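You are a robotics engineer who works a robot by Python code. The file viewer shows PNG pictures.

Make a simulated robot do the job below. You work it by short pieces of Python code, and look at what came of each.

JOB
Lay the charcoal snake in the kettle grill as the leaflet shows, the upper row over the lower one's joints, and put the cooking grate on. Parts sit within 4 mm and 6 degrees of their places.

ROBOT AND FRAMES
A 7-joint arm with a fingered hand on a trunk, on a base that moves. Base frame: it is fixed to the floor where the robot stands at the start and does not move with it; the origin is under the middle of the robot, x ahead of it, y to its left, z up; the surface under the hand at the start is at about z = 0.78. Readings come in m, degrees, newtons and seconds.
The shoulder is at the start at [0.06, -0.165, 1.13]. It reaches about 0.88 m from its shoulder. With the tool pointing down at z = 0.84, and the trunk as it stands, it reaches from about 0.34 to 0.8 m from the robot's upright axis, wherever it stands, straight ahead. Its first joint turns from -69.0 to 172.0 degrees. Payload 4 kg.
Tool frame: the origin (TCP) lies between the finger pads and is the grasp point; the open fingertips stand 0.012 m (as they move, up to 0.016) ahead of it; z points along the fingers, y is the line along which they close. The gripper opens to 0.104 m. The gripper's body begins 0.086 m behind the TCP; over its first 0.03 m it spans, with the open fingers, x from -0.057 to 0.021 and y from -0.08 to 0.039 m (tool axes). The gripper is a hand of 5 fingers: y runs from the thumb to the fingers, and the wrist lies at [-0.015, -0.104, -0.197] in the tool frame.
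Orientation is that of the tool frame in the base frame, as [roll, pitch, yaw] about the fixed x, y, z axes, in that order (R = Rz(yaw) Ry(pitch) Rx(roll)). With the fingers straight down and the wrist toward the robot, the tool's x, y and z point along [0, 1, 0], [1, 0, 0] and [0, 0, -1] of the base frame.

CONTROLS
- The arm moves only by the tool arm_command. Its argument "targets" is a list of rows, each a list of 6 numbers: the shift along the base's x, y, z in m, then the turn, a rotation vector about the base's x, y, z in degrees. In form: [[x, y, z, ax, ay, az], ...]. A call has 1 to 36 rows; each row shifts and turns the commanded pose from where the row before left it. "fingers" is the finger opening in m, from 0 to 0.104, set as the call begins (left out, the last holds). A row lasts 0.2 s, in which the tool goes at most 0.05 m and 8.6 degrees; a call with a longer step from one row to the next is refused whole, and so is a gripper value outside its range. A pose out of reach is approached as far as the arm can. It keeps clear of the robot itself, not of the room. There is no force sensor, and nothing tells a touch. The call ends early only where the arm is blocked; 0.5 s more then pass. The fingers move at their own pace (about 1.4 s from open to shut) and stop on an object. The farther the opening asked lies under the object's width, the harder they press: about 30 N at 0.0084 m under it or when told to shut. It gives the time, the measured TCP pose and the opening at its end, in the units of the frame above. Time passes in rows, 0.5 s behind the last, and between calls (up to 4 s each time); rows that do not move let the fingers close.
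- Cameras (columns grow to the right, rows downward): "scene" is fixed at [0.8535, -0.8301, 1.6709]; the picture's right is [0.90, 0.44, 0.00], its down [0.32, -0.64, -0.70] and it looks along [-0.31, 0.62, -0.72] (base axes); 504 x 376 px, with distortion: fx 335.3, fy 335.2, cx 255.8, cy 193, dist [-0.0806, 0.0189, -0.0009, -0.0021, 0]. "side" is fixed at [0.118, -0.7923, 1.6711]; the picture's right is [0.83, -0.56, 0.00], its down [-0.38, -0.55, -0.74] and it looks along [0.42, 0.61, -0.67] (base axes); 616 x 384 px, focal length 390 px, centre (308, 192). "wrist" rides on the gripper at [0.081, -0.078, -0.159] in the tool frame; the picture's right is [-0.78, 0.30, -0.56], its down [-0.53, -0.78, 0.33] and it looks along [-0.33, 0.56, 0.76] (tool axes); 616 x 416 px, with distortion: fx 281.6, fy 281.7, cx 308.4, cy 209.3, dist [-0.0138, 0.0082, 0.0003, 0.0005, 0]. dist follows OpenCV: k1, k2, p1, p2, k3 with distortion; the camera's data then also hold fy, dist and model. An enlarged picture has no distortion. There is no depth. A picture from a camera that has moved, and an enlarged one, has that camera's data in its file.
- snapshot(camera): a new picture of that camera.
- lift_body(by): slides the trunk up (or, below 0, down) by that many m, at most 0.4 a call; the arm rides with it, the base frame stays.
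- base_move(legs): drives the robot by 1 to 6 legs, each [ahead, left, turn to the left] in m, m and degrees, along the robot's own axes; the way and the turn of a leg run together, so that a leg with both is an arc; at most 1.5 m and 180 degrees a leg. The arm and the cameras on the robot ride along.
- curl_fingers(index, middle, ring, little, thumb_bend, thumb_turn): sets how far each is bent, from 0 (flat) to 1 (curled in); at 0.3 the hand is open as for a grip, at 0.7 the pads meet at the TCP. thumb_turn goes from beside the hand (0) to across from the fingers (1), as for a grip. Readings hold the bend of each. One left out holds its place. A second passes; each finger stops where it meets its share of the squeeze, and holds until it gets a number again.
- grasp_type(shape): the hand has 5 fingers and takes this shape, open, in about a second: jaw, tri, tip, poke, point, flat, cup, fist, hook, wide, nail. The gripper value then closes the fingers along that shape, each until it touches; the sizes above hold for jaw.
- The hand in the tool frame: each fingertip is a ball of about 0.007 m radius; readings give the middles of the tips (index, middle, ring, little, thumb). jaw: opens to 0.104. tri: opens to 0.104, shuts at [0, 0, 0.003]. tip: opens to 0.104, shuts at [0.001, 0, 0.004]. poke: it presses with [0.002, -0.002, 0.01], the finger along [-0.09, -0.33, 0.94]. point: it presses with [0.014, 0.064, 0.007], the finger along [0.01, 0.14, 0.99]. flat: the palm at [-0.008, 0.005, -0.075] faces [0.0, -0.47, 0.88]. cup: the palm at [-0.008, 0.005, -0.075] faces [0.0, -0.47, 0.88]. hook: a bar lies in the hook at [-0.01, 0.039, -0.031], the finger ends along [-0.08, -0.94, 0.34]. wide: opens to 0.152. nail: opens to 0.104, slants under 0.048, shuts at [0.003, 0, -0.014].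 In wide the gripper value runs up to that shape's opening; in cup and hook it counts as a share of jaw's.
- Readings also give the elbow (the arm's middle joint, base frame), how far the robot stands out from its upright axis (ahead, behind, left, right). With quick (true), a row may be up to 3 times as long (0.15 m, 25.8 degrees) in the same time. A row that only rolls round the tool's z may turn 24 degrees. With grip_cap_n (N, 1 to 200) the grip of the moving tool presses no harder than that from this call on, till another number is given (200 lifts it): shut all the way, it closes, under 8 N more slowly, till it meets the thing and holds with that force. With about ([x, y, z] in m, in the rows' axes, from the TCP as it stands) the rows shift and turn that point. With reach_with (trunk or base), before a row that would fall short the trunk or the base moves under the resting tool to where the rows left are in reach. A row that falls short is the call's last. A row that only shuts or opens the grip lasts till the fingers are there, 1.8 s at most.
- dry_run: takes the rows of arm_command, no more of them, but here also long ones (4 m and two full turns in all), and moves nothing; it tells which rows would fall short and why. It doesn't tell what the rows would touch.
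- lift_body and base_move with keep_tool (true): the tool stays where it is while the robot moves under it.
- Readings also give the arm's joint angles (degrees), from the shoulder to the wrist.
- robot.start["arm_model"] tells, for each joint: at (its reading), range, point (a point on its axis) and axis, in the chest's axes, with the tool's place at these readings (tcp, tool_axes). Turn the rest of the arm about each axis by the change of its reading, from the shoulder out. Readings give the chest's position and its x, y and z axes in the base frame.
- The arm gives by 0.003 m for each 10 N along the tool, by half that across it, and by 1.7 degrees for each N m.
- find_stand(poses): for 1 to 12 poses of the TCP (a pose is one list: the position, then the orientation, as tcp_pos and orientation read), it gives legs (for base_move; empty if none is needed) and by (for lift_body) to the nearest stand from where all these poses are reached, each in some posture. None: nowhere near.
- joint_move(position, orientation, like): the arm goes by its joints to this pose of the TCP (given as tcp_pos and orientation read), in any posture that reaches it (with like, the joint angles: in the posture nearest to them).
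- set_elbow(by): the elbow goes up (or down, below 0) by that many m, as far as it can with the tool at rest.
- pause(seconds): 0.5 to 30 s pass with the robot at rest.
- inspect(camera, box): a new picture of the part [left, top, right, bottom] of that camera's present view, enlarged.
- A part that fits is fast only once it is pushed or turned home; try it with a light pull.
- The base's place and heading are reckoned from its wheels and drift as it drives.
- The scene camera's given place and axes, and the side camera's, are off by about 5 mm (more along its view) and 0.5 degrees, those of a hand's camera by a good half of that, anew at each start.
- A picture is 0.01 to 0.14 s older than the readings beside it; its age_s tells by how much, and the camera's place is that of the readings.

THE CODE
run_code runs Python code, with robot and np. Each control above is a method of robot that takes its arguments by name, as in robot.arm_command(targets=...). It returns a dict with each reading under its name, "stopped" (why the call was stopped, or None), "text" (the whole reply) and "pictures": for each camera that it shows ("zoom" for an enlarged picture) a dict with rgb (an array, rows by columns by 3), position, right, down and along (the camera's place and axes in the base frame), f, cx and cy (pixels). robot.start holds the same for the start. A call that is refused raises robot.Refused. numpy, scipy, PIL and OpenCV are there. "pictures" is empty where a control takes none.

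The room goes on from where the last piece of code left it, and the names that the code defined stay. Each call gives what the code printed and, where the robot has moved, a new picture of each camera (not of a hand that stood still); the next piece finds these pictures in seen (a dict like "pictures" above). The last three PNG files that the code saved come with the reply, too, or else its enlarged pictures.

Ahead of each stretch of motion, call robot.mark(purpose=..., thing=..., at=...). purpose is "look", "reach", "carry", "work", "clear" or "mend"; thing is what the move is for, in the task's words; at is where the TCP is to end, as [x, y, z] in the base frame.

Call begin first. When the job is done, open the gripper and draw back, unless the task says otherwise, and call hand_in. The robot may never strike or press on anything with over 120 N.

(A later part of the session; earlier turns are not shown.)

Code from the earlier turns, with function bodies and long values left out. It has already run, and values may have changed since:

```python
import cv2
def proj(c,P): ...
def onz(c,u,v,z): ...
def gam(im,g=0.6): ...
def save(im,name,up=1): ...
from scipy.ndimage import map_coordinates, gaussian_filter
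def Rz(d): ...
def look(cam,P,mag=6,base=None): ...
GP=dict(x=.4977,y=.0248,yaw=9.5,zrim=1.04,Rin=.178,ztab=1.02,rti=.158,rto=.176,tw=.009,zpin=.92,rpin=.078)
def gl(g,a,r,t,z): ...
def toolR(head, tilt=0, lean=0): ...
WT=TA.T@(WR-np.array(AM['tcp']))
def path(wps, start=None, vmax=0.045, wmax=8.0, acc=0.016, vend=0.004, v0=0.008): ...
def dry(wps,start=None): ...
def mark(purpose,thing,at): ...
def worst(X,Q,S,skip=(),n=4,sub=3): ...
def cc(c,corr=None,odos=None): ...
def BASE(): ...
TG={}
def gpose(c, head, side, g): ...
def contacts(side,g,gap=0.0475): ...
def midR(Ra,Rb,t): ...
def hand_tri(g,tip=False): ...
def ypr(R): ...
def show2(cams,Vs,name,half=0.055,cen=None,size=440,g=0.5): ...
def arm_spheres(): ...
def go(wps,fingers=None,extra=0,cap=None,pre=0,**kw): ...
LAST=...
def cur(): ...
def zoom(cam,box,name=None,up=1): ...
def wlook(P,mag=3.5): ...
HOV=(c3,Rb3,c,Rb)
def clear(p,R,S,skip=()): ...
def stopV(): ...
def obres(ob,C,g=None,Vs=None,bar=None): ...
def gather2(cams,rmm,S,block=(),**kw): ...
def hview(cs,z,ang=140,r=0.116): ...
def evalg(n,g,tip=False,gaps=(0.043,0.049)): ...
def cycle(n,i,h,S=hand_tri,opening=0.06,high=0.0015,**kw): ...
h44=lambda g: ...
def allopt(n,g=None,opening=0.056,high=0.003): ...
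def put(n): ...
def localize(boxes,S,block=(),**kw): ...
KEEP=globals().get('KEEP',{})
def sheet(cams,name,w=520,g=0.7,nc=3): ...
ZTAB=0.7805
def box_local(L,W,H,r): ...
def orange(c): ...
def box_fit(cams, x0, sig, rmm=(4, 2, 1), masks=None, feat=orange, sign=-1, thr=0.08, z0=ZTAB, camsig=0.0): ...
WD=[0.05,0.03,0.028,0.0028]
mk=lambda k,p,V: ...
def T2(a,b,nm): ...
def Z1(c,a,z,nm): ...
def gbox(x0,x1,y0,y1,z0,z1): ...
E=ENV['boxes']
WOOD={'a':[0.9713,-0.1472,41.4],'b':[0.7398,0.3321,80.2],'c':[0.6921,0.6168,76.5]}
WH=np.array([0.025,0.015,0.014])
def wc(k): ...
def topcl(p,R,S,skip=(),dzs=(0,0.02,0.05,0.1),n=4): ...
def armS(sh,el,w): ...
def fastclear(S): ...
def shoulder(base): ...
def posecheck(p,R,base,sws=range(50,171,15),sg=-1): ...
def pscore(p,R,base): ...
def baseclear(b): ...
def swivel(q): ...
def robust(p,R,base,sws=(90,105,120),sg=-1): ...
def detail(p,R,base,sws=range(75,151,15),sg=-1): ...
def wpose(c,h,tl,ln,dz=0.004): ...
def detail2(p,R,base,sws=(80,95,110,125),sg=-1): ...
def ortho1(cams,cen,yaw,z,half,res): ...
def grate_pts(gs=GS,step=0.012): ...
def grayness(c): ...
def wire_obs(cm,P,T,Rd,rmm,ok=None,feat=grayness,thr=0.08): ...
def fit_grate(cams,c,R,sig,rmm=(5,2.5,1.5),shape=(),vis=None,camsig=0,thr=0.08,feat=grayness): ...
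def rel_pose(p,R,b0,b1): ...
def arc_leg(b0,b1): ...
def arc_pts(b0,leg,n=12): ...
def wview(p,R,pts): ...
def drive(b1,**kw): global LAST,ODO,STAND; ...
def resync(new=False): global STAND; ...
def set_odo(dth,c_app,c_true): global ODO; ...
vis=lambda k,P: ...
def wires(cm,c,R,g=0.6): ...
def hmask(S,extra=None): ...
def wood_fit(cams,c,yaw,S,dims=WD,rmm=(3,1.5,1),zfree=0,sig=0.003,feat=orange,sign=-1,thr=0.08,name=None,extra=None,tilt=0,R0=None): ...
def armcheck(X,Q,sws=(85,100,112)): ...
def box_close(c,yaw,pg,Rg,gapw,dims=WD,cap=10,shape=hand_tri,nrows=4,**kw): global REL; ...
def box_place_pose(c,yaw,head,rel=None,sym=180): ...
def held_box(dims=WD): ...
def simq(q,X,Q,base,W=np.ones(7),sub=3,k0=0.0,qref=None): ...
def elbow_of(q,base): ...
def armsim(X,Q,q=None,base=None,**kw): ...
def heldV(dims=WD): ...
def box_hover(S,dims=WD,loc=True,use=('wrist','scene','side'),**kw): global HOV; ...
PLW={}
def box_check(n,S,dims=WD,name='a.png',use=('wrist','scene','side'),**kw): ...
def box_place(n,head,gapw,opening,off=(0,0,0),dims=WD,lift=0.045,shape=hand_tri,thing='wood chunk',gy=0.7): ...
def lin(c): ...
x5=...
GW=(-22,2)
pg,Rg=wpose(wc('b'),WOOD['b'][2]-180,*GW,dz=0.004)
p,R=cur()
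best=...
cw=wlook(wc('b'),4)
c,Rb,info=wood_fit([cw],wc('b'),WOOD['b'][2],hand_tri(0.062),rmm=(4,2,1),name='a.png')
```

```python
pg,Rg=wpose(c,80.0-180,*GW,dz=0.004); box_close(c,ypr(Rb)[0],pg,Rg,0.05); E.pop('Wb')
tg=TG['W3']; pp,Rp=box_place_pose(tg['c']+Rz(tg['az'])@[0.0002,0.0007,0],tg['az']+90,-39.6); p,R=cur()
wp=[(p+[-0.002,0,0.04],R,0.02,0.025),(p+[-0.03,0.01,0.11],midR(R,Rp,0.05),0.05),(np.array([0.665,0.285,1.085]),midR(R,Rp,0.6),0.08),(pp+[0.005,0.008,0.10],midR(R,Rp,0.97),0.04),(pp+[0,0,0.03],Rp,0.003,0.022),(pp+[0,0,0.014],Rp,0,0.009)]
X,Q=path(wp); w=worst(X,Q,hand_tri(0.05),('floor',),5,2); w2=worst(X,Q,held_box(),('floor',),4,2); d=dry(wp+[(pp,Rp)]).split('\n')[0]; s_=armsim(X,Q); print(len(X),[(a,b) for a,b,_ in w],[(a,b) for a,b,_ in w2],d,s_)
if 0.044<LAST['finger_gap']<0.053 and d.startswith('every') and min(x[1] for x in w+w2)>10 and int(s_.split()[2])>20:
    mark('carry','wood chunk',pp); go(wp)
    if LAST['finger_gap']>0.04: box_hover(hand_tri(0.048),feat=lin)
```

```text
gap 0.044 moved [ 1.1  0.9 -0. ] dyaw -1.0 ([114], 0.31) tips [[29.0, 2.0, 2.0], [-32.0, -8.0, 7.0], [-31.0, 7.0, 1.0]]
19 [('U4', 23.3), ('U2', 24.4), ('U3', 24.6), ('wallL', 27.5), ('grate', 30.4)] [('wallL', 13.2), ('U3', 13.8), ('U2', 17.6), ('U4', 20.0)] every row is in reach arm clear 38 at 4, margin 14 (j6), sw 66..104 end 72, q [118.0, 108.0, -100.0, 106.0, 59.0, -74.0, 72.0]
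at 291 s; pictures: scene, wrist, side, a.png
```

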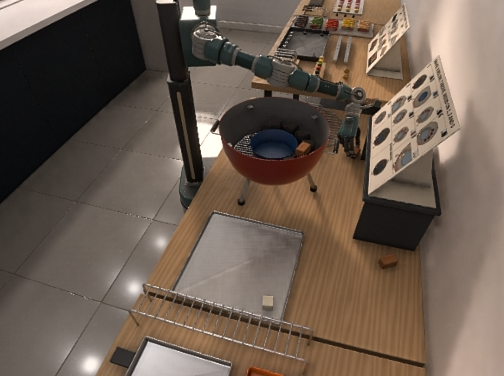

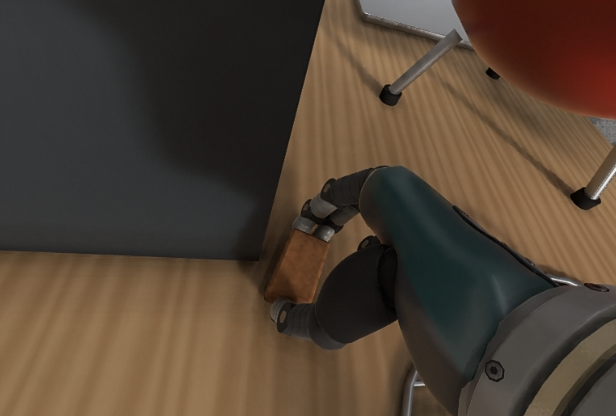

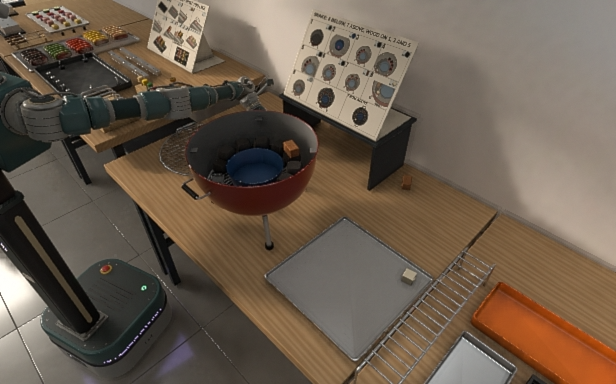

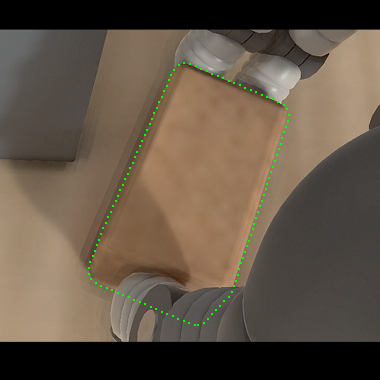

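```python
mark('carry','wood chunk',pp); go(wp); print(LAST['finger_gap'])
if LAST['finger_gap']>0.038: box_hover(hand_tri(0.047),feat=lin)
```

```text
t 296.2 q [120.3, 108.0, -102.4, 106.2, 57.5, -74.5, 72.8] elb [0.1502, -0.0056, 1.0855]
0.0446
loc [ 0.2 -0.  -0.2] [0.01 0.02 0.  ] sd [0.5 0.2 0.5] {'rim': (113, 0.18)}
held: shift [ 0.3 -0.6 -2.4] dypr [ 2.3  2.9 -3.9] ([81, 15, 35], 0.72) gap 0.0446
at 296 s; pictures: scene, wrist, side, a.png
```

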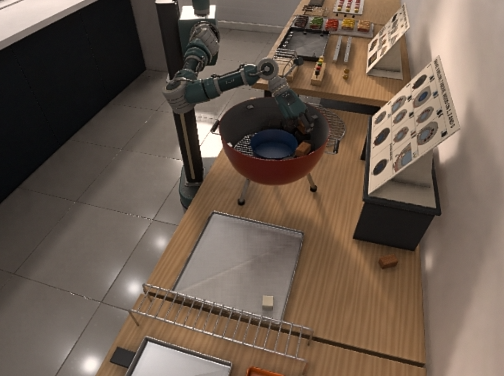

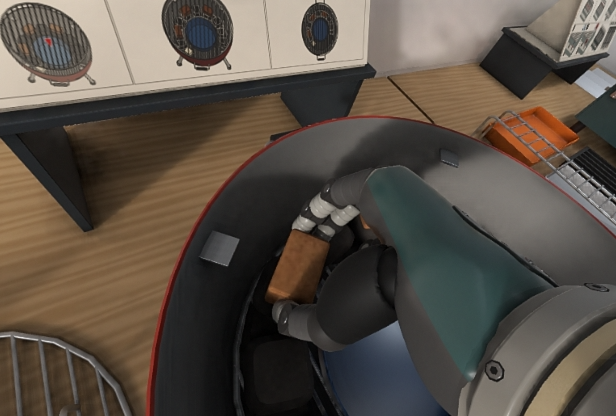

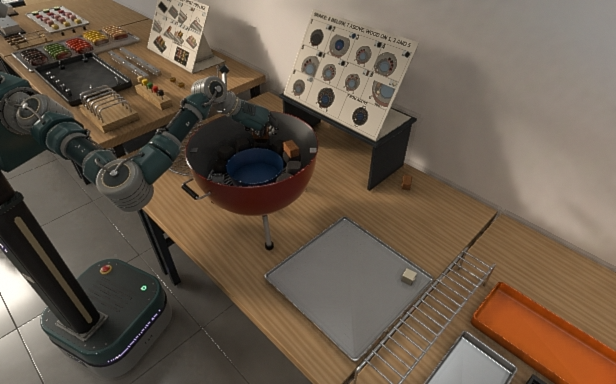

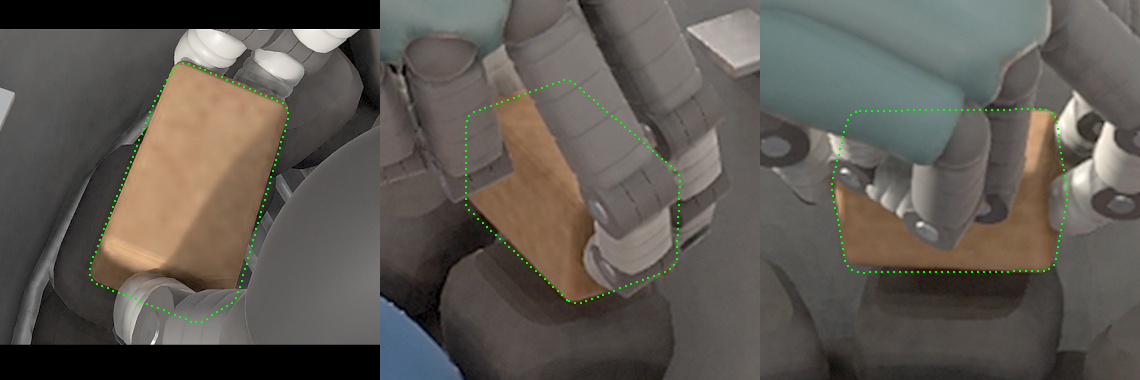

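```python
def chroma(c):
    if '_ch' not in c:
        f=c['rgb'].astype(float); c['_ch']=gaussian_filter(f[...,0]-f[...,2],0.8)/22
    return c['_ch']
c2,Rb2,c,Rb=HOV; cams=[wlook(c,6),look('scene',c,8),look('side',c,8)]; Sx=np.vstack([hand_tri(0.047),arm_spheres()])
for ft_ in (lin,chroma):
    c3,Rb3,info=wood_fit(cams,c,0,Sx,WD,R0=Rb,zfree=0.003,tilt=12,name='a.png' if ft_ is chroma else 'b.png',feat=ft_,rmm=(4,3,2,1,0.8),thr=0.15); print(((c3-c)*1000).round(1),(ypr(Rb3)-ypr(Rb)).round(1),info,ypr(Rb))
```

```text
[ 0.7 -0.7 -1.4] [ 1.   0.3 -1.7] ([97, 23, 58], 0.23) [140.2  -0.3   0. ]
[ 0.5 -1.  -1.6] [ 0.7 -1.7  0.8] ([98, 18, 57], 0.24) [140.2  -0.3   0. ]
at 296 s; pictures: b.png, a.png
```

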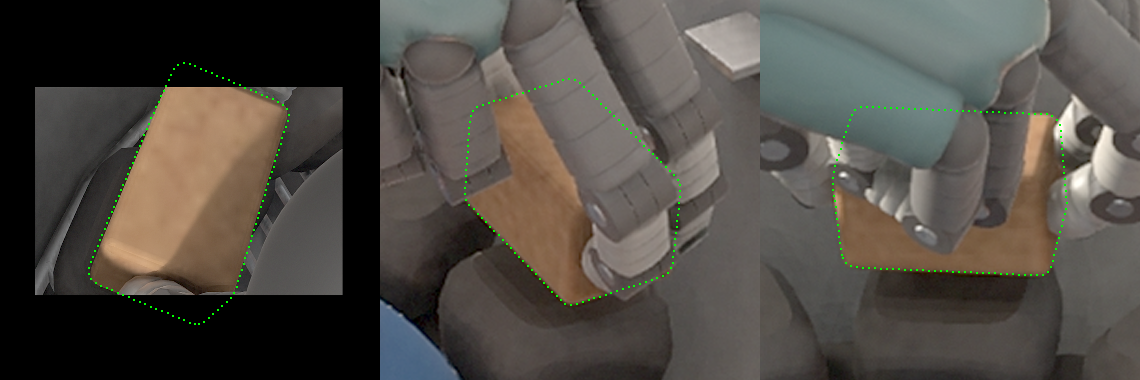

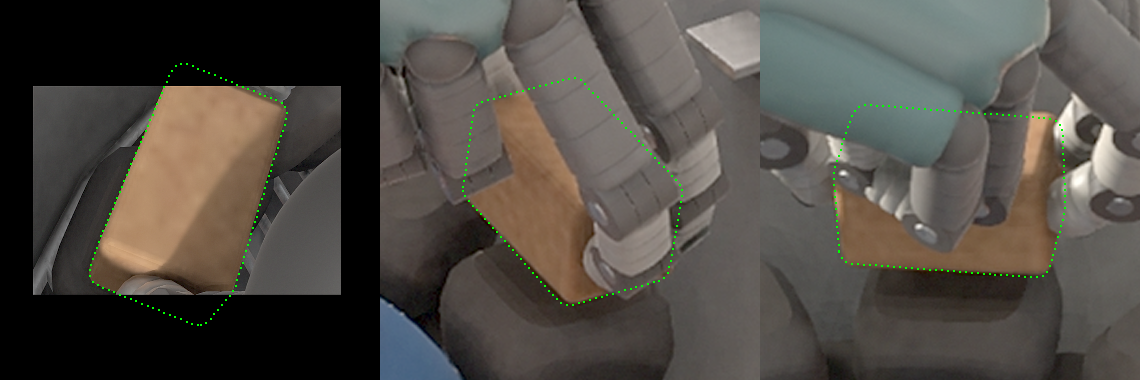

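```python
HOV=(c+[0.0005,-0.0008,-0.0016],Rz(1.2)@Rb,c,Rb)
_bh=box_hover; _bc=box_check
def box_hover(S,dims=WD,**kw): return _bh(S,dims,**{'feat':chroma,'thr':0.15,**kw})
def box_check(n,S,dims=WD,**kw): return _bc(n,S,dims,**{'feat':lin,'thr':0.12,**kw})
box_place('W3',-39.6,0.047,0.058,off=(0.0002,0.0007,0))
```

```text
final [('U4', 11), ('U2', 12), ('U3', 16), ('W5', 27)]
loc [ 0.7 -0.  -0. ] [0.   0.03 0.01] sd [0.5 0.2 0.5] {'rim': (109, 0.18)}
held: shift [-0.1  0.5  0.4] dypr [-0.1  1.1 -0.5] ([112, 22, 57], 0.18) gap 0.0446
down: off [0.4 0.6 0.3]
loc [-1.  -0.8 -0.7] [ 0.    0.02 -0.  ] sd [0.5 0.2 0.6] {'rim': (119, 0.11)}
RESULT W3 radial 0.8 tangential 0.6 z 0.4 yaw -0.7 tilt [ 0.6 -0.6] ([130, 106, 139], 0.18)
at 300 s; pictures: scene, wrist, side, a.png
```

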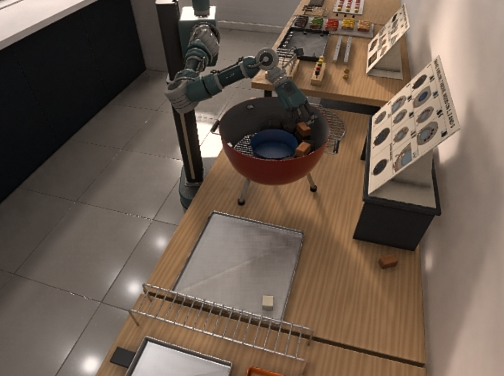

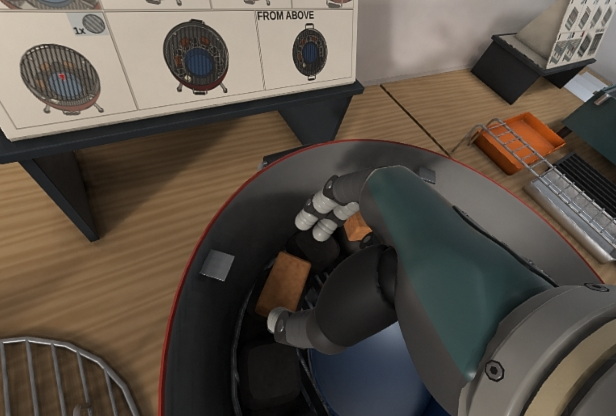

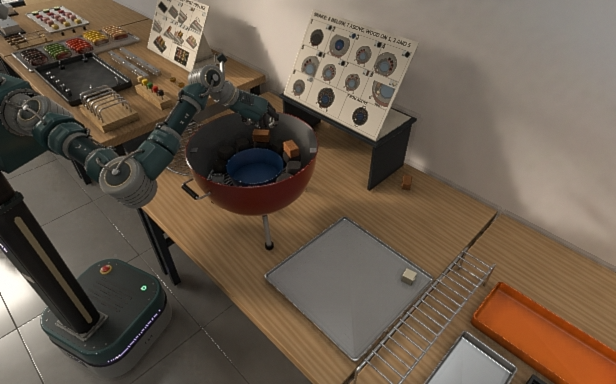

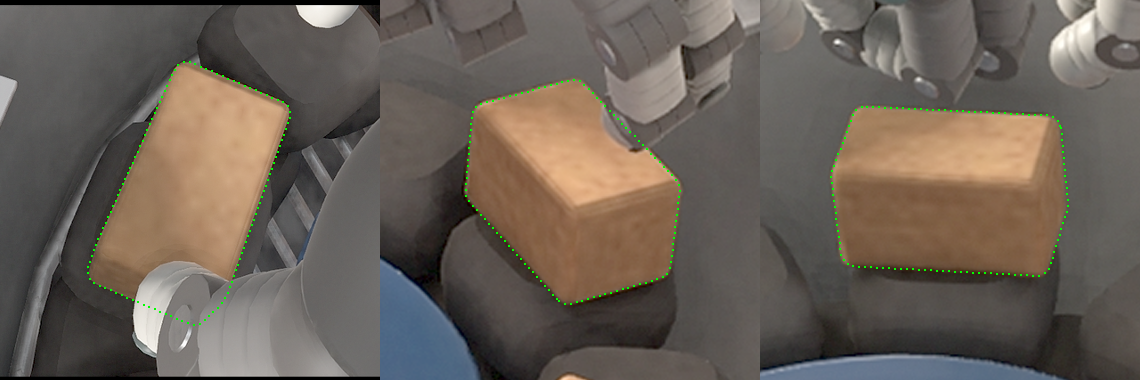

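```python
cubecams=[look('scene',[0.693,-0.43,0.795],8),look('side',[0.693,-0.43,0.795],8)]
xq,Vq=box_fit(cubecams,[0.6928,-0.4317,21.2,0.03,0.03,0.025,0.0015],[.005,.005,5,.002,.002,.002,.001],rmm=(2,1,0.8),feat=chroma,z0=0.7832,camsig=0.0004,thr=0.05)
show2(cubecams,[Vq],'t1.png',0.03,Vq.mean(0),400,0.8)
hc=[KEEP['U1_grate'][4],KEEP['U1b'][4],look('side',gl(GP,140,0.116,0,0.92),8)]; ims=[]
for cm in hc:
    for z in (0.9245,):
        im=gam(ortho1([cm],gl(GP,140,0.116,0,0)[:2],140+GP['yaw'],z,0.035,0.00014),0.45).copy(); n=im.shape[0]
        for s in (-1,1):
            for w_ in (0.01675,0.01875):
                a=int(n/2+s*w_/0.00014); b0_,b1_=int(n/2-0.012/0.00014),int(n/2+0.012/0.00014); im[a,b0_:b1_:4]=(0,255,0); im[b0_:b1_:4,a]=(0,255,0)
        ims.append(im)
save(np.hstack(ims),'a.png')
```

```text
box [ 0.6928 -0.4316] 20.2 [29.9 29.4 25.7  2.2] n [72, 83] med 0.23 shifts [-0.1 -0.2  0.3 -0.1]
at 300 s; pictures: t1.png, a.png
```

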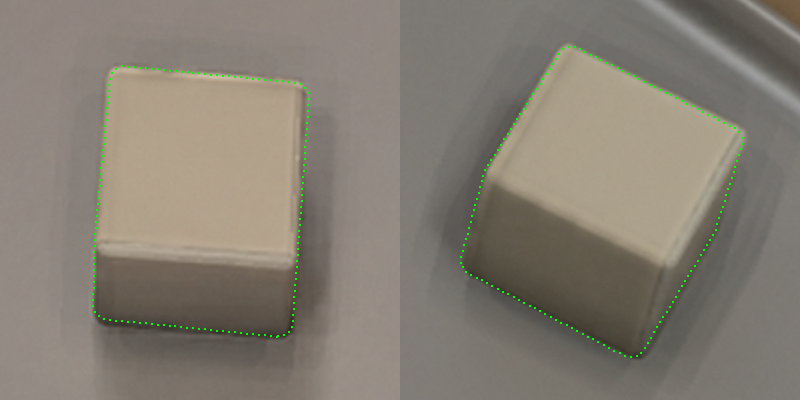

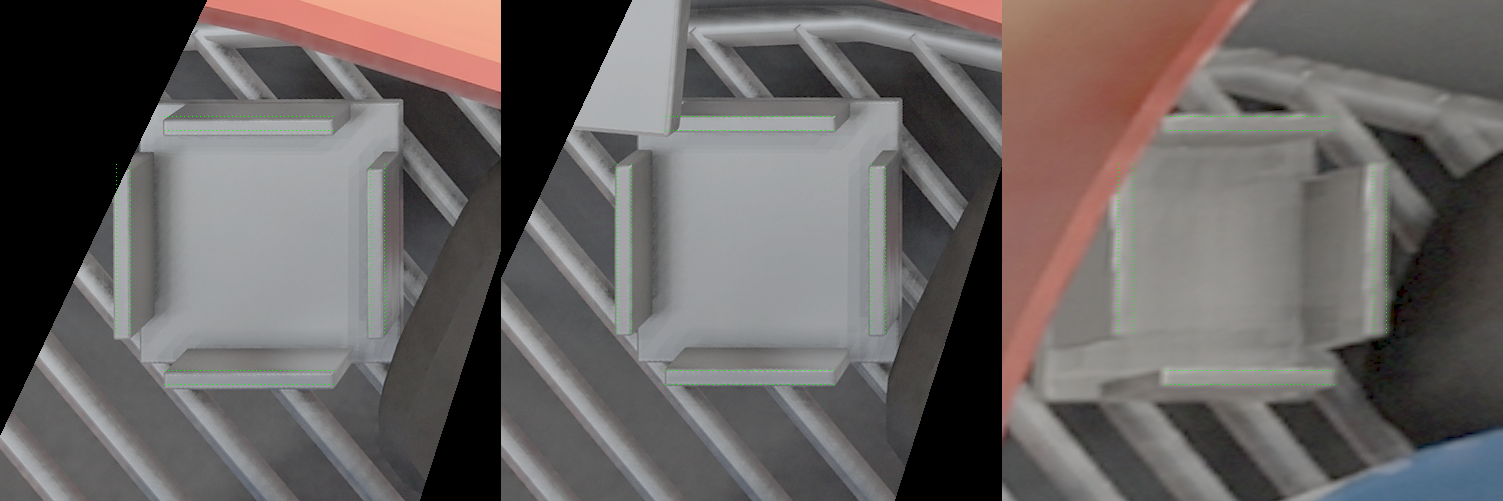

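```python
CD=[0.0298,0.0298,0.0257,0.002]; CUBE=[0.6928,-0.4316,20.4]; E['cube']=((CUBE[0],CUBE[1],0.796),CUBE[2],np.array(CD[:3])/2)
TG['Q']=dict(c=gl(GP,140,0.1159,0,0.9167+0.01285),az=140+GP['yaw'],side=1)
E['W1']=(TG['W1']['c'],TG['W1']['az']+90,WH)
def evalq(head,g,tip,drop=0.0,gaps=(0.028,0.035)):
    p,R=gpose(TG['Q']['c']+[0,0,drop],head,1,g); s=''
    for gap in gaps:
        cl={}
        for dz in (0,0.004,0.01,0.02,0.035,0.06):
            for k,v in clear(p+[0,0,dz],R,hand_tri(gap,tip)).items(): cl[k]=min(cl.get(k,9),v)
        s+=' | '+' '.join('%s %.1f'%(k,v*1000) for k,v in sorted(cl.items(),key=lambda x:x[1])[:4])
    print(head,g,'tip' if tip else 'tri',drop,(contacts(1,g,0.028)*1000).round(0)[:,1:].tolist(),s)
for g in ([0.001,0.007,0,0,0],[0.003,0.007,0,6,0],[0.004,0.007,-8,6,0],[0.002,0.007,8,6,0]):
    for tip in (False,True): evalq(60.4,g,tip)
for g in ([-0.003,0.007,0,-6,0],[-0.004,0.007,8,-6,0],[-0.003,0.007,15,-8,0]): evalq(-119.6,g,False)
for g in ([0,0.007,0,0,0],[0,0.007,10,0,0],[0,0.007,0,-8,0],[0,0.007,0,8,0]):
    evalq(150.4,g,False); evalq(-29.6,g,False); evalq(-29.6,g,True)
```

```text
60.4 [0.001, 0.007, 0, 0, 0] tri 0.0 [[1.0, 7.0], [8.0, 7.0], [-9.0, 7.0]]  | L1 -9.8 W1 -6.8 U1 -3.4 pan 2.5 | L1 -11.2 W1 -7.6 U1 -3.6 pan 2.5
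60.4 [0.001, 0.007, 0, 0, 0] tip 0.0 [[1.0, 7.0], [8.0, 7.0], [-9.0, 7.0]]  | L1 0.1 pan 2.5 holder 4.2 W1 10.6 | L1 -2.0 pan 2.5 holder 5.3 W1 10.6
60.4 [0.003, 0.007, 0, 6, 0] tri 0.0 [[3.0, 5.0], [10.0, 9.0], [-7.0, 9.0]]  | L1 -6.3 W1 -2.3 holder 2.0 U1 2.0 | L1 -8.4 W1 -3.0 U1 1.2 holder 2.9
60.4 [0.003, 0.007, 0, 6, 0] tip 0.0 [[3.0, 5.0], [10.0, 9.0], [-7.0, 9.0]]  | holder 2.0 L1 2.7 pan 4.5 floor 11.9 | L1 0.7 holder 2.9 pan 4.5 floor 11.5
60.4 [0.004, 0.007, -8, 6, 0] tri 0.0 [[4.0, 5.0], [11.0, 10.0], [-6.0, 7.0]]  | L1 -8.2 W1 -5.1 pan -1.4 U1 -0.2 | L1 -9.0 W1 -5.8 pan -1.4 U1 -1.2
60.4 [0.004, 0.007, -8, 6, 0] tip 0.0 [[4.0, 5.0], [11.0, 10.0], [-6.0, 7.0]]  | pan -1.4 holder 1.9 L1 3.4 floor 11.8 | pan -1.4 L1 1.5 holder 2.8 floor 11.4
60.4 [0.002, 0.007, 8, 6, 0] tri 0.0 [[2.0, 5.0], [9.0, 8.0], [-8.0, 10.0]]  | L1 -5.5 W1 0.6 holder 2.1 U1 4.3 | L1 -7.8 W1 -0.0 holder 3.0 U1 3.5
60.4 [0.002, 0.007, 8, 6, 0] tip 0.0 [[2.0, 5.0], [9.0, 8.0], [-8.0, 10.0]]  | L1 1.9 holder 2.1 tab 5.8 pan 10.3 | L1 -0.3 holder 3.0 tab 5.8 pan 10.3
-119.6 [-0.003, 0.007, 0, -6, 0] tri 0.0 [[-3.0, 9.0], [4.0, 4.0], [-13.0, 4.0]]  | tab -2.5 bowl -2.3 L1 -1.3 holder 2.0 | L1 -3.2 tab -2.5 bowl -2.3 holder 3.0
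-119.6 [-0.004, 0.007, 8, -6, 0] tri 0.0 [[-4.0, 9.0], [3.0, 3.0], [-14.0, 6.0]]  | L1 -1.3 holder 0.9 tab 2.5 bowl 6.3 | L1 -3.0 holder 2.0 tab 2.5 bowl 6.3
-119.6 [-0.003, 0.007, 15, -8, 0] tri 0.0 [[-3.0, 10.0], [4.0, 2.0], [-13.0, 6.0]]  | L1 -1.2 holder -0.7 W1 5.1 tab 9.0 | L1 -2.8 holder 0.4 W1 4.9 floor 8.6
150.4 [0, 0.007, 0, 0, 0] tri 0.0 [[0.0, 7.0], [7.0, 7.0], [-10.0, 7.0]]  | pan -9.8 tab -7.4 bowl -7.1 holder 4.2 | pan -9.6 tab -7.9 bowl -7.8 holder 5.3
-29.6 [0, 0.007, 0, 0, 0] tri 0.0 [[0.0, 7.0], [7.0, 7.0], [-10.0, 7.0]]  | pan -9.2 tab -4.8 bowl 2.6 holder 4.2 | pan -9.5 tab -5.2 bowl 1.5 holder 5.2
-29.6 [0, 0.007, 0, 0, 0] tip 0.0 [[0.0, 7.0], [7.0, 7.0], [-10.0, 7.0]]  | pan -9.2 tab -4.8 bowl 2.6 holder 4.2 | pan -9.5 tab -5.2 bowl 1.5 holder 5.2
150.4 [0, 0.007, 10, 0, 0] tri 0.0 [[0.0, 7.0], [7.0, 5.0], [-10.0, 8.0]]  | pan -9.6 tab -8.9 bowl -6.4 holder 2.9 | pan -9.7 tab -9.4 bowl -7.2 holder 4.1
-29.6 [0, 0.007, 10, 0, 0] tri 0.0 [[0.0, 7.0], [7.0, 5.0], [-10.0, 8.0]]  | pan -8.9 tab -6.0 bowl 2.4 holder 2.9 | pan -9.4 tab -6.2 bowl 1.4 holder 4.2
-29.6 [0, 0.007, 10, 0, 0] tip 0.0 [[0.0, 7.0], [7.0, 5.0], [-10.0, 8.0]]  | pan -8.2 tab -6.0 bowl 2.4 holder 2.9 | pan -9.4 tab -6.2 bowl 1.4 holder 4.2
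150.4 [0, 0.007, 0, -8, 0] tri 0.0 [[0.0, 10.0], [7.0, 4.0], [-10.0, 4.0]]  | tab -10.9 bowl -9.9 pan -9.8 holder 1.3 | tab -11.2 bowl -10.2 pan -8.7 holder 2.2
-29.6 [0, 0.007, 0, -8, 0] tri 0.0 [[0.0, 10.0], [7.0, 4.0], [-10.0, 4.0]]  | pan -9.1 tab -0.6 holder 1.3 L1 6.2 | pan -8.4 tab -1.5 holder 2.3 bowl 6.0
-29.6 [0, 0.007, 0, -8, 0] tip 0.0 [[0.0, 10.0], [7.0, 4.0], [-10.0, 4.0]]  | pan -9.6 tab -0.6 holder 1.3 L1 6.2 | pan -9.6 tab -1.5 holder 2.3 bowl 6.0
150.4 [0, 0.007, 0, 8, 0] tri 0.0 [[0.0, 4.0], [7.0, 9.0], [-10.0, 9.0]]  | tab -9.3 pan -9.3 bowl 0.2 holder 1.3 | tab -9.9 pan -9.4 bowl -0.5 holder 2.2
-29.6 [0, 0.007, 0, 8, 0] tri 0.0 [[0.0, 4.0], [7.0, 9.0], [-10.0, 9.0]]  | tab -13.2 pan -8.9 bowl -5.5 holder 1.3 | tab -13.2 pan -7.7 bowl -5.5 holder 2.1
-29.6 [0, 0.007, 0, 8, 0] tip 0.0 [[0.0, 4.0], [7.0, 9.0], [-10.0, 9.0]]  | tab -13.2 pan -5.7 bowl -5.5 holder 1.3 | tab -13.2 pan -7.0 bowl -5.5 holder 2.1
at 300 s; pictures: none, as the robot has not moved
```

```python
GQ=[0.004,0.0075,3,6,0]; evalq(60.4,GQ,True,0.002)
qc=np.r_[CUBE[:2],0.796]
res=[]
for dz in (0.0,):
 for gx in (-0.44,-0.41,-0.38,-0.35,-0.32):
  for gy in (-0.2,-0.15,-0.1,-0.05,0.0,0.05):
    for th in (0,10,20,30,40):
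        b=np.r_[gl(GP,0,gx,gy,0)[:2],th,dz]; d=baseclear(b)
        if min(d)<0.03: continue
        for tl,ln in ((-5,6),(-10,10),(0,10)):
            s0=robust(*wpose(wc('a'),41.4,tl,ln,0.005),b,(85,100))
            if s0<8: continue
            s1=pscore(*wpose(TG['W1']['c'],20.4,tl,ln,0.005),b); s1r=robust(*wpose(TG['W1']['c'],20.4,tl,ln,0.005),b,(100,110)); s2=robust(*gpose(qc,20.4,1,GQ),b,(90,105)); s3=robust(*gpose(TG['Q']['c'],60.4,1,GQ),b,(90,105))
            res.append((round(min(s0,s1r,s2)),gx,gy,th,tl,ln,np.round(d,3).tolist(),round(s0),round(s1),round(s1r),round(s2),round(s3)))
res.sort(key=lambda x:-x[0])
for r in res[:14]: print(r)
```

```text
60.4 [0.004, 0.0075, 3, 6, 0] tip 0.002 [[4.0, 5.0], [11.0, 9.0], [-6.0, 10.0]]  | L1 4.2 holder 4.5 pan 9.5 tab 11.0 | L1 2.2 holder 5.2 pan 9.5 tab 11.0
(15, -0.41, -0.2, 40, -10, 10, [0.13, 0.125], 31, 28, 15, 19, 14)
(14, -0.41, -0.2, 40, -5, 6, [0.13, 0.125], 36, 32, 14, 19, 14)
(14, -0.41, -0.15, 40, -10, 10, [0.173, 0.099], 26, 18, 14, 16, 5)
(14, -0.38, -0.2, 30, -5, 6, [0.107, 0.086], 41, 21, 14, 14, 16)
(14, -0.38, -0.2, 30, -10, 10, [0.107, 0.086], 36, 22, 15, 14, 16)
(13, -0.41, -0.15, 40, -5, 6, [0.173, 0.099], 32, 23, 13, 16, 5)
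(13, -0.41, -0.1, 40, -5, 6, [0.217, 0.075], 25, 14, 13, 14, -50)
(13, -0.38, -0.15, 30, -5, 6, [0.154, 0.069], 39, 26, 13, 20, 8)
(13, -0.38, -0.15, 30, -10, 10, [0.154, 0.069], 31, 22, 13, 20, 8)
(12, -0.38, -0.1, 30, -5, 6, [0.201, 0.052], 34, 17, 12, 23, -50)
(12, -0.38, -0.1, 30, -10, 10, [0.201, 0.052], 25, 12, 12, 23, -50)
(11, -0.44, -0.2, 40, 0, 10, [0.145, 0.15], 28, 30, 11, 22, 16)
(11, -0.41, -0.2, 30, -5, 6, [0.117, 0.113], 16, 24, 17, 11, 18)
(11, -0.41, -0.2, 30, 0, 10, [0.117, 0.113], 34, 19, 11, 11, 18)
at 300 s; pictures: none, as the robot has not moved
```

```python
bL=np.array(BASE()); p,R=cur(); GW=(-5,6); qL=LAST['joint angles']; print(bL,qL)
def seqA(gx,gy,th,pt,ht,verbose=True):
    bA=np.r_[gl(GP,0,gx,gy,0)[:2],th,bL[3]]; leg=arc_leg(bL,bA); Rt=toolR(ht,-8,4); out=[]
    wp0=[(p+[0,0.01,0.055],midR(R,Rt,0.15),0.035),(np.array(pt),Rt)]; X,Q=path(wp0); q=simq(qL,X,Q,bL)[-1]; out.append(('lift',worst(X,Q,hand_tri(0.06),n=2),armsim(X,Q,qL,bL)))
    ride=[(min(clear(*rel_pose(np.array(pt),Rt,bL,b),hand_tri(0.06)).values()),fastclear(armS(shoulder(b),elbow_of(q,b),(lambda a:a[0]+a[1]@WT)(rel_pose(np.array(pt),Rt,bL,b)))),*baseclear(b)) for b in arc_pts(bL,leg,20)]; out.append(('ride',(np.min(ride,0)*1000).round(),np.round(leg,3)))
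    s=rel_pose(np.array(pt),Rt,bL,bA); out.append(('view',s[0].round(3),wview(*s,dict(a=wc('a'),q=qc,wall=[0.8484,-0.095,0.78],wb=[1.04,-0.063,0.78],tray=[0.69,-0.155,0.79]))))
    pg,Rg=wpose(wc('a'),41.4,*GW,0.005); pp,Rp=wpose(TG['W1']['c'],20.4,*GW,0.005); pq,Rq=gpose(qc,20.4,1,GQ); ph,Rh=gpose(TG['Q']['c'],60.4,1,GQ)
    legs=[('a',[(pg+[-0.02,-0.035,0.11],midR(s[1],Rg,0.95),0.06),(pg+[0,0,0.045],Rg,0.02),(pg,Rg)]),
          ('W1',[(pg+[0,-0.003,0.045],Rg,0.025),(np.array([0.83,-0.215,0.98]),midR(Rg,Rp,0.15),0.08),(np.array([0.67,-0.12,1.11]),midR(Rg,Rp,0.4),0.10),(pp+[0.015,-0.02,0.10],midR(Rg,Rp,0.95),0.05),(pp+[0,0,0.03],Rp,0.003),(pp,Rp)]),
          ('q',[(pp+[0,0,0.045],Rp,0.02),(np.array([0.49,0.07,1.10]),Rp,0.06),(np.array([0.63,-0.26,1.08]),midR(Rp,Rq,0.8),0.12),(pq+[0,0,0.05],Rq,0.025),(pq,Rq)]),
          ('h',[(pq+[0,0,0.05],Rq,0.025),(np.array([0.61,-0.26,1.09]),midR(Rq,Rh,0.3),0.12),(np.array([0.43,0.05,1.10]),midR(Rq,Rh,0.95),0.06),(ph+[0,0,0.06],Rh,0.02),(ph,Rh)])]
    for nm,wp in legs:
        X,Q=path(wp,start=s); out.append((nm,len(X),[(a,b) for a,b,_ in worst(X,Q,hand_tri(0.05,nm in 'qh'),('floor','Wa','W1','cube'),3,1)],armsim(X,Q,q,bA))); q=simq(q,X,Q,bA)[-1]; s=(wp[-1][0],wp[-1][1])
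    for o_ in out: print('  ',*o_)
    return bA,wp0
for a in ((-0.385,-0.18,28),(-0.40,-0.19,33),(-0.37,-0.2,25)):
    print(a); seqA(*a,[0.56,0.30,1.10],15)
```

```text
[-0.0827  0.4342 29.6411 -0.0004] [120.7, 106.2, -96.9, 105.4, 59.6, -79.9, 71.1]
(-0.385, -0.18, 28)
   lift [('W3', 27.8, np.float64(0.0)), ('tab', 43.3, np.float64(0.0))] arm clear 48 at 5, margin 30 (j6), sw 63..72 end 72, q [122.0, 88.0, -95.0, 102.0, 83.0, -77.0, 31.0]
   ride [47. 42. 54. 52.] [-0.109 -0.678 -1.641]
   view [ 0.788 -0.365  1.1  ] {'a': [188, 168], 'q': [206, 419], 'wall': [107, 191], 'wb': [179, 127], 'tray': [29, 291]}
   a 14 [('stop_top', 35.7), ('wallR', 36.8), ('room', 41.4)] arm clear 108 at 13, margin 33 (j4), sw 72..97 end 96, q [77.0, 37.0, -92.0, 36.0, 116.0, -37.0, -28.0]
   W1 23 [('U1', 11.8), ('U2', 14.3), ('tab', 34.0)] arm clear 92 at 22, margin 21 (j4), sw 89..120 end 120, q [119.0, -0.0, -103.0, 110.0, 73.0, -84.0, 122.0]
   q 22 [('U1', 11.8), ('rim1', 12.1), ('U2', 19.8)] arm clear 70 at 21, margin 3 (j4), sw 76..120 end 89, q [117.0, 116.0, -133.0, 122.0, 47.0, -42.0, 30.0]
   h 23 [('L1', -4.2), ('holder', 7.9), ('pan', 8.0)] arm clear 36 at 22, margin 2 (j4), sw 74..118 end 117, q [114.0, 6.0, -106.0, 129.0, 55.0, -71.0, 102.0]
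(-0.4, -0.19, 33)
   lift [('W3', 27.8, np.float64(0.0)), ('tab', 43.3, np.float64(0.0))] arm clear 48 at 5, margin 30 (j6), sw 63..72 end 72, q [122.0, 88.0, -95.0, 102.0, 83.0, -77.0, 31.0]
   ride [47. 42. 54. 64.] [-0.156 -0.677  3.359]
   view [ 0.786 -0.321  1.1  ] {'a': [219, 184], 'q': [224, 441], 'wall': [142, 203], 'wb': [213, 143], 'tray': [66, 298]}
   a 13 [('stop_top', 35.7), ('wallR', 36.8), ('room', 41.4)] arm clear 108 at 12, margin 31 (j4), sw 72..98 end 97, q [77.0, 41.0, -92.0, 34.0, 119.0, -37.0, -30.0]
   W1 23 [('U1', 11.8), ('U2', 14.3), ('tab', 34.0)] arm clear 92 at 22, margin 21 (j4), sw 87..117 end 117, q [116.0, 5.0, -103.0, 110.0, 71.0, -87.0, 120.0]
   q 22 [('U1', 11.8), ('rim1', 12.1), ('U2', 19.8)] arm clear 70 at 21, margin 4 (j4), sw 73..117 end 84, q [119.0, 123.0, -132.0, 122.0, 48.0, -46.0, 26.0]
   h 23 [('L1', -4.2), ('holder', 7.9), ('pan', 8.0)] arm clear 36 at 22, margin 2 (j4), sw 71..114 end 114, q [111.0, 12.0, -106.0, 129.0, 54.0, -73.0, 100.0]
(-0.37, -0.2, 25)
   lift [('W3', 27.8, np.float64(0.0)), ('tab', 43.3, np.float64(0.0))] arm clear 48 at 5, margin 30 (j6), sw 63..72 end 72, q [122.0, 88.0, -95.0, 102.0, 83.0, -77.0, 31.0]
   ride [47. 41. 54. 41.] [-0.082 -0.704 -4.641]
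   view [ 0.797 -0.415  1.1  ] {'a': [153, 153], 'q': [174, 406], 'wall': [64, 179], 'wb': [144, 113], 'tray': [-25, 284]}
   a 14 [('stop_top', 35.7), ('wallR', 36.8), ('room', 41.4)] arm clear 108 at 13, margin 38 (j6), sw 72..97 end 96, q [78.0, 35.0, -94.0, 41.0, 111.0, -35.0, -20.0]
   W1 23 [('U1', 11.8), ('U2', 14.3), ('tab', 34.0)] arm clear 92 at 22, margin 15 (j2), sw 92..123 end 123, q [120.0, -8.0, -102.0, 105.0, 75.0, -83.0, 122.0]
   q 22 [('U1', 11.8), ('rim1', 12.1), ('U2', 19.8)] arm clear 70 at 21, margin 2 (j4), sw 81..123 end 94, q [114.0, 110.0, -135.0, 126.0, 40.0, -42.0, 42.0]
   h 23 [('L1', -4.2), ('holder', 7.9), ('pan', 8.0)] arm clear 36 at 22, margin 1 (j4), sw 78..121 end 120, q [116.0, -2.0, -106.0, 125.0, 57.0, -69.0, 104.0]
at 300 s; pictures: none, as the robot has not moved
```

```python
bA,wp0=seqA(-0.395,-0.18,30,[0.565,0.29,1.10],15)
mark('reach','wood chunk',wc('a')); go(wp0,fingers=0.063)
Sa=arm_spheres(); pp_,RR=cur(); b_=np.array(BASE()); rc=[round(fastclear(np.c_[rel_pose(pp_,RR,b_,b)[0]+Sa[:,:3]@rel_pose(pp_,RR,b_,b)[1].T,Sa[:,3]])*1000) for b in arc_pts(b_,arc_leg(b_,bA),20)]; print(rc)
if min(rc)>25: drive(bA)
```

```text
lift [('W3', 27.8, np.float64(0.0)), ('tab', 43.3, np.float64(0.0))] arm clear 48 at 5, margin 30 (j6), sw 63..71 end 71, q [122.0, 88.0, -95.0, 101.0, 84.0, -77.0, 29.0]
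   ride [47. 42. 54. 58.] [-0.13  -0.673  0.359]
   view [ 0.788 -0.354  1.1  ] {'a': [198, 172], 'q': [209, 425], 'wall': [118, 193], 'wb': [190, 132], 'tray': [39, 290]}
   a 13 [('stop_top', 35.7), ('wallR', 36.8), ('room', 41.4)] arm clear 108 at 12, margin 29 (j4), sw 71..97 end 96, q [77.0, 38.0, -91.0, 32.0, 119.0, -38.0, -31.0]
   W1 23 [('U1', 11.8), ('U2', 14.3), ('tab', 34.0)] arm clear 92 at 22, margin 21 (j4), sw 88..119 end 119, q [118.0, 2.0, -103.0, 110.0, 72.0, -85.0, 121.0]
   q 22 [('U1', 11.8), ('rim1', 12.1), ('U2', 19.8)] arm clear 70 at 21, margin 4 (j4), sw 75..119 end 87, q [118.0, 119.0, -133.0, 121.0, 48.0, -44.0, 27.0]
   h 23 [('L1', -4.2), ('holder', 7.9), ('pan', 8.0)] arm clear 36 at 22, margin 2 (j4), sw 72..116 end 115, q [113.0, 9.0, -107.0, 129.0, 55.0, -71.0, 101.0]
t 301.9 q [117.2, 87.9, -89.9, 100.4, 83.5, -76.9, 29.3] elb [0.2432, 0.0361, 1.1441]
[46, 40, 37, 37, 40, 46, 55, 68, 82, 86, 88, 93, 99, 104, 116, 134, 148, 163, 177, 177]
leg [-0.1307, -0.6741, 0.3589] now [ 0.1334 -0.1921 29.7286 -0.0006] [0.1347, -0.1996, 30.1] t 307.1
at 307 s; pictures: scene, wrist, side
```

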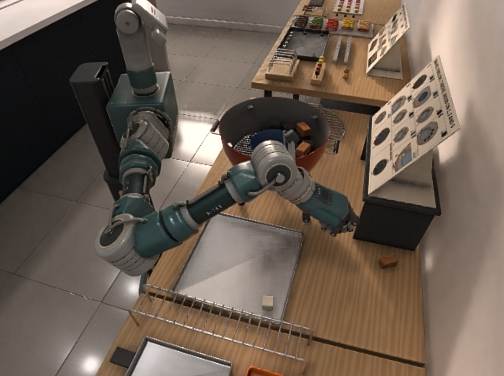

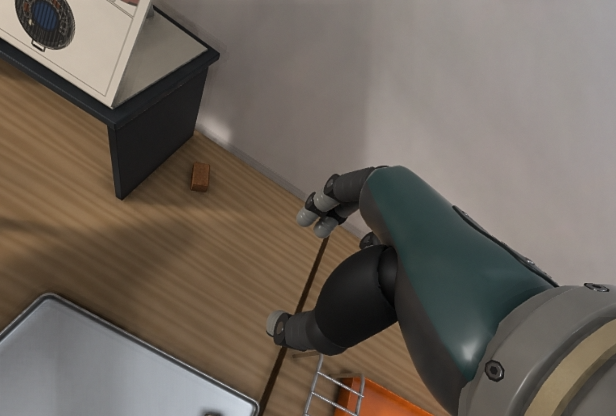

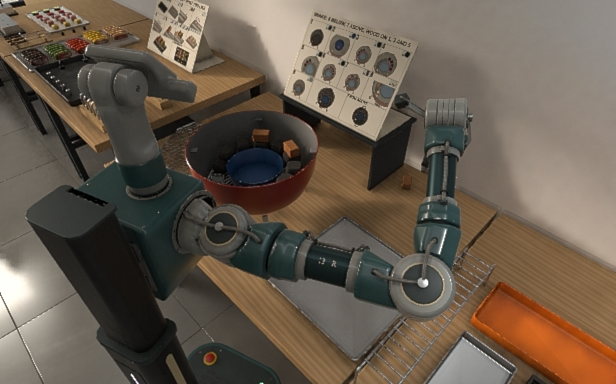

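```python
az_=zoom('wrist',[150,142,253,212]); rz=zoom('wrist',[260,330,387,416]); wz=zoom('wrist',[70,160,173,230]); tz=zoom('wrist',[0,270,103,340])
fa=[look('scene',wc('a'),8),look('side',wc('a'),8)]
xa,Va=box_fit(fa,list(WOOD['a'])+WD,[.005,.005,5,1e-5,1e-5,1e-5,1e-5],rmm=(2,1),camsig=0.0006); WOOD['a']=list(xa[:3]); E['Wa']=(wc('a'),xa[2],WH)
xw,Vw=box_fit([az_],list(WOOD['a'])+WD,[.02,.02,10,1e-5,1e-5,1e-5,1e-5],rmm=(10,6,3,1.5,1))
def marks(cm,P,g=0.6):
    im=gam(cm['rgb'],g).copy()
    for u,v in proj(cc(cm),np.array(P)): cv2.drawMarker(im,(int(round(u-.5)),int(round(v-.5))),(0,255,0),cv2.MARKER_CROSS,9,1)
    return im
RK=np.array([[0.8074,-0.4887,0.8844],[0.7831,-0.4933,0.8845],[0.7589,-0.4974,0.8839],[0.7339,-0.5023,0.8844]])
save(np.vstack([np.hstack([marks(az_,Vw[::12]),marks(rz,RK)]),np.hstack([marks(wz,[[0.8484,-0.095,0.7805]]),marks(tz,[[0.69,-0.155,0.79]])])]),'a.png')
```

```text
box [ 0.9712 -0.1467] 40.5 [50.3 30.3 28.   3.4] n [59, 66] med 0.36 shifts [ 0.1  0.6 -0.2  0.2]
box [ 0.9728 -0.1449] 37.8 [50.3 30.3 28.   3.4] n [33] med 0.25 shifts
at 307 s; pictures: a.png
```

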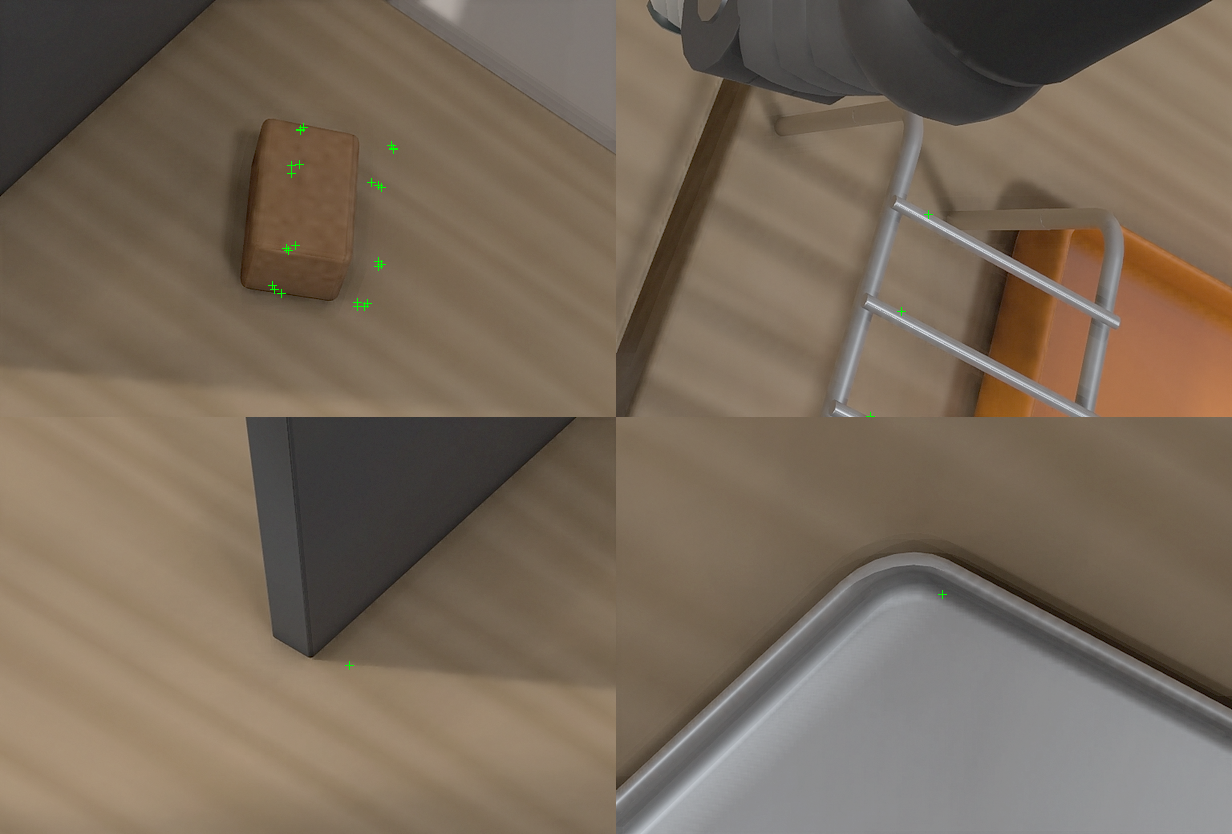

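```python
def rigid(A,Bt,w=None):
    A=np.array(A)[:,:2]; Bt=np.array(Bt)[:,:2]; w=np.ones(len(A)) if w is None else np.array(w,float); a=w@A/w.sum(); b=w@Bt/w.sum(); H=((A-a)*w[:,None]).T@(Bt-b); th=np.degrees(np.arctan2(H[0,1]-H[1,0],H[0,0]+H[1,1]))
    print('dth',round(th,2),'shift',((b-a)*1000).round(1),'res',(((A-a)@Rz(th)[:2,:2].T+b-Bt)*1000).round(1).tolist()); return th,np.r_[a,0],np.r_[b,0]
A=[onz(cc(rz),u,v,0.8843) for u,v in ((280,202),(251,301),(218,408))]+[onz(cc(wz),312,240,ZTAB)]
xw,Vw=box_fit([az_],[WOOD['a'][0]-0.005,WOOD['a'][1]+0.011,41.5]+WD,[.02,.02,10,1e-5,1e-5,1e-5,1e-5],rmm=(6,3,1.5,1))
th,a_,b_=rigid(A+[np.r_[xw[:2],0]],list(RK[:3])+[[0.8484,-0.095,0],wc('a')],[1,1,1,1,3]); set_odo(th,a_,b_)
xw,Vw=box_fit([az_],list(WOOD['a'])+WD,[.02,.02,10,1e-5,1e-5,1e-5,1e-5],rmm=(3,1.5,1)); show2([az_],[Vw],'a.png',0.045,wc('a'),400); print(BASE(),cur()[0])
```

```text
box [ 0.9663 -0.1368] 40.7 [50.3 30.3 28.   3.4] n [100] med 0.43 shifts 
dth -0.15 shift [ 4.3 -9.8] res [[0.6, 0.8], [0.3, 0.8], [-0.2, 0.8], [0.0, -1.9], [-0.2, -0.2]]
ODO [ 0.0013  0.0004 -0.6588]
box [ 0.971  -0.1469] 38.9 [50.3 30.3 28.   3.4] n [113] med 0.35 shifts 
(np.float64(0.13792487005912873), np.float64(-0.20003916677809902), np.float64(29.580738870559667), -0.0005999999999999339) [ 0.787  -0.3458  1.101 ]
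at 307 s; pictures: a.png
```

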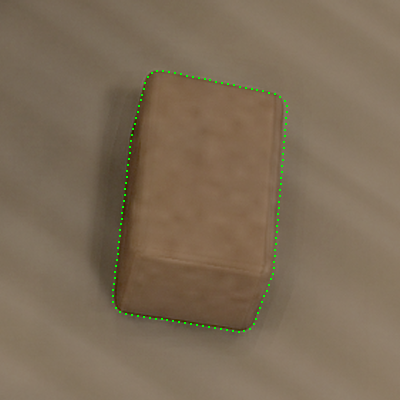

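```python
WOOD['a'][2]=40.3; GW=(-5,6); pg,Rg=wpose(wc('a'),40.3,*GW,dz=0.005); p,R=cur()
wp=[(pg+[-0.02,-0.035,0.11],midR(R,Rg,0.95),0.06),(pg+[0,0,0.045],Rg,0.02),(pg+[0,0,0.018],Rg,0.003,0.022),(pg+[0,0,0.002],Rg,0,0.011)]
X,Q=path(wp); w=worst(X,Q,hand_tri(0.063),(),6,2); d=dry(wp).split('\n')[0]; print(len(X),[(a,b) for a,b,_ in w],d,armsim(X,Q))
if d.startswith('every') and min(x[1] for x in w if x[0]!='floor')>4:
    mark('reach','wood chunk',pg); go(wp)
    cw=wlook(wc('a'),4); c,Rb,info=wood_fit([cw],wc('a'),WOOD['a'][2],hand_tri(0.063),rmm=(4,2,1),name='a.png'); print(((c-wc('a'))*1000).round(1),ypr(Rb),info,(cur()[0]-pg)*1000)
```

```text
14 [('Wa', 5.5), ('floor', 5.6), ('stop_top', 32.9), ('wallR', 36.1), ('room', 39.6), ('leaf0', 46.3)] every row is in reach arm clear 105 at 13, margin 31 (j4), sw 71..95 end 94, q [76.0, 39.0, -89.0, 33.0, 115.0, -39.0, -29.0]
t 310.8 q [75.9, 39.6, -88.1, 33.9, 114.8, -38.5, -29.4] elb [0.6024, -0.3518, 1.0646]
[-0.1  0.2 -0. ] [38.6  0.  -0. ] ([130], 0.34) [-0.749   0.6817  1.9288]
at 311 s; pictures: scene, wrist, side, a.png
```

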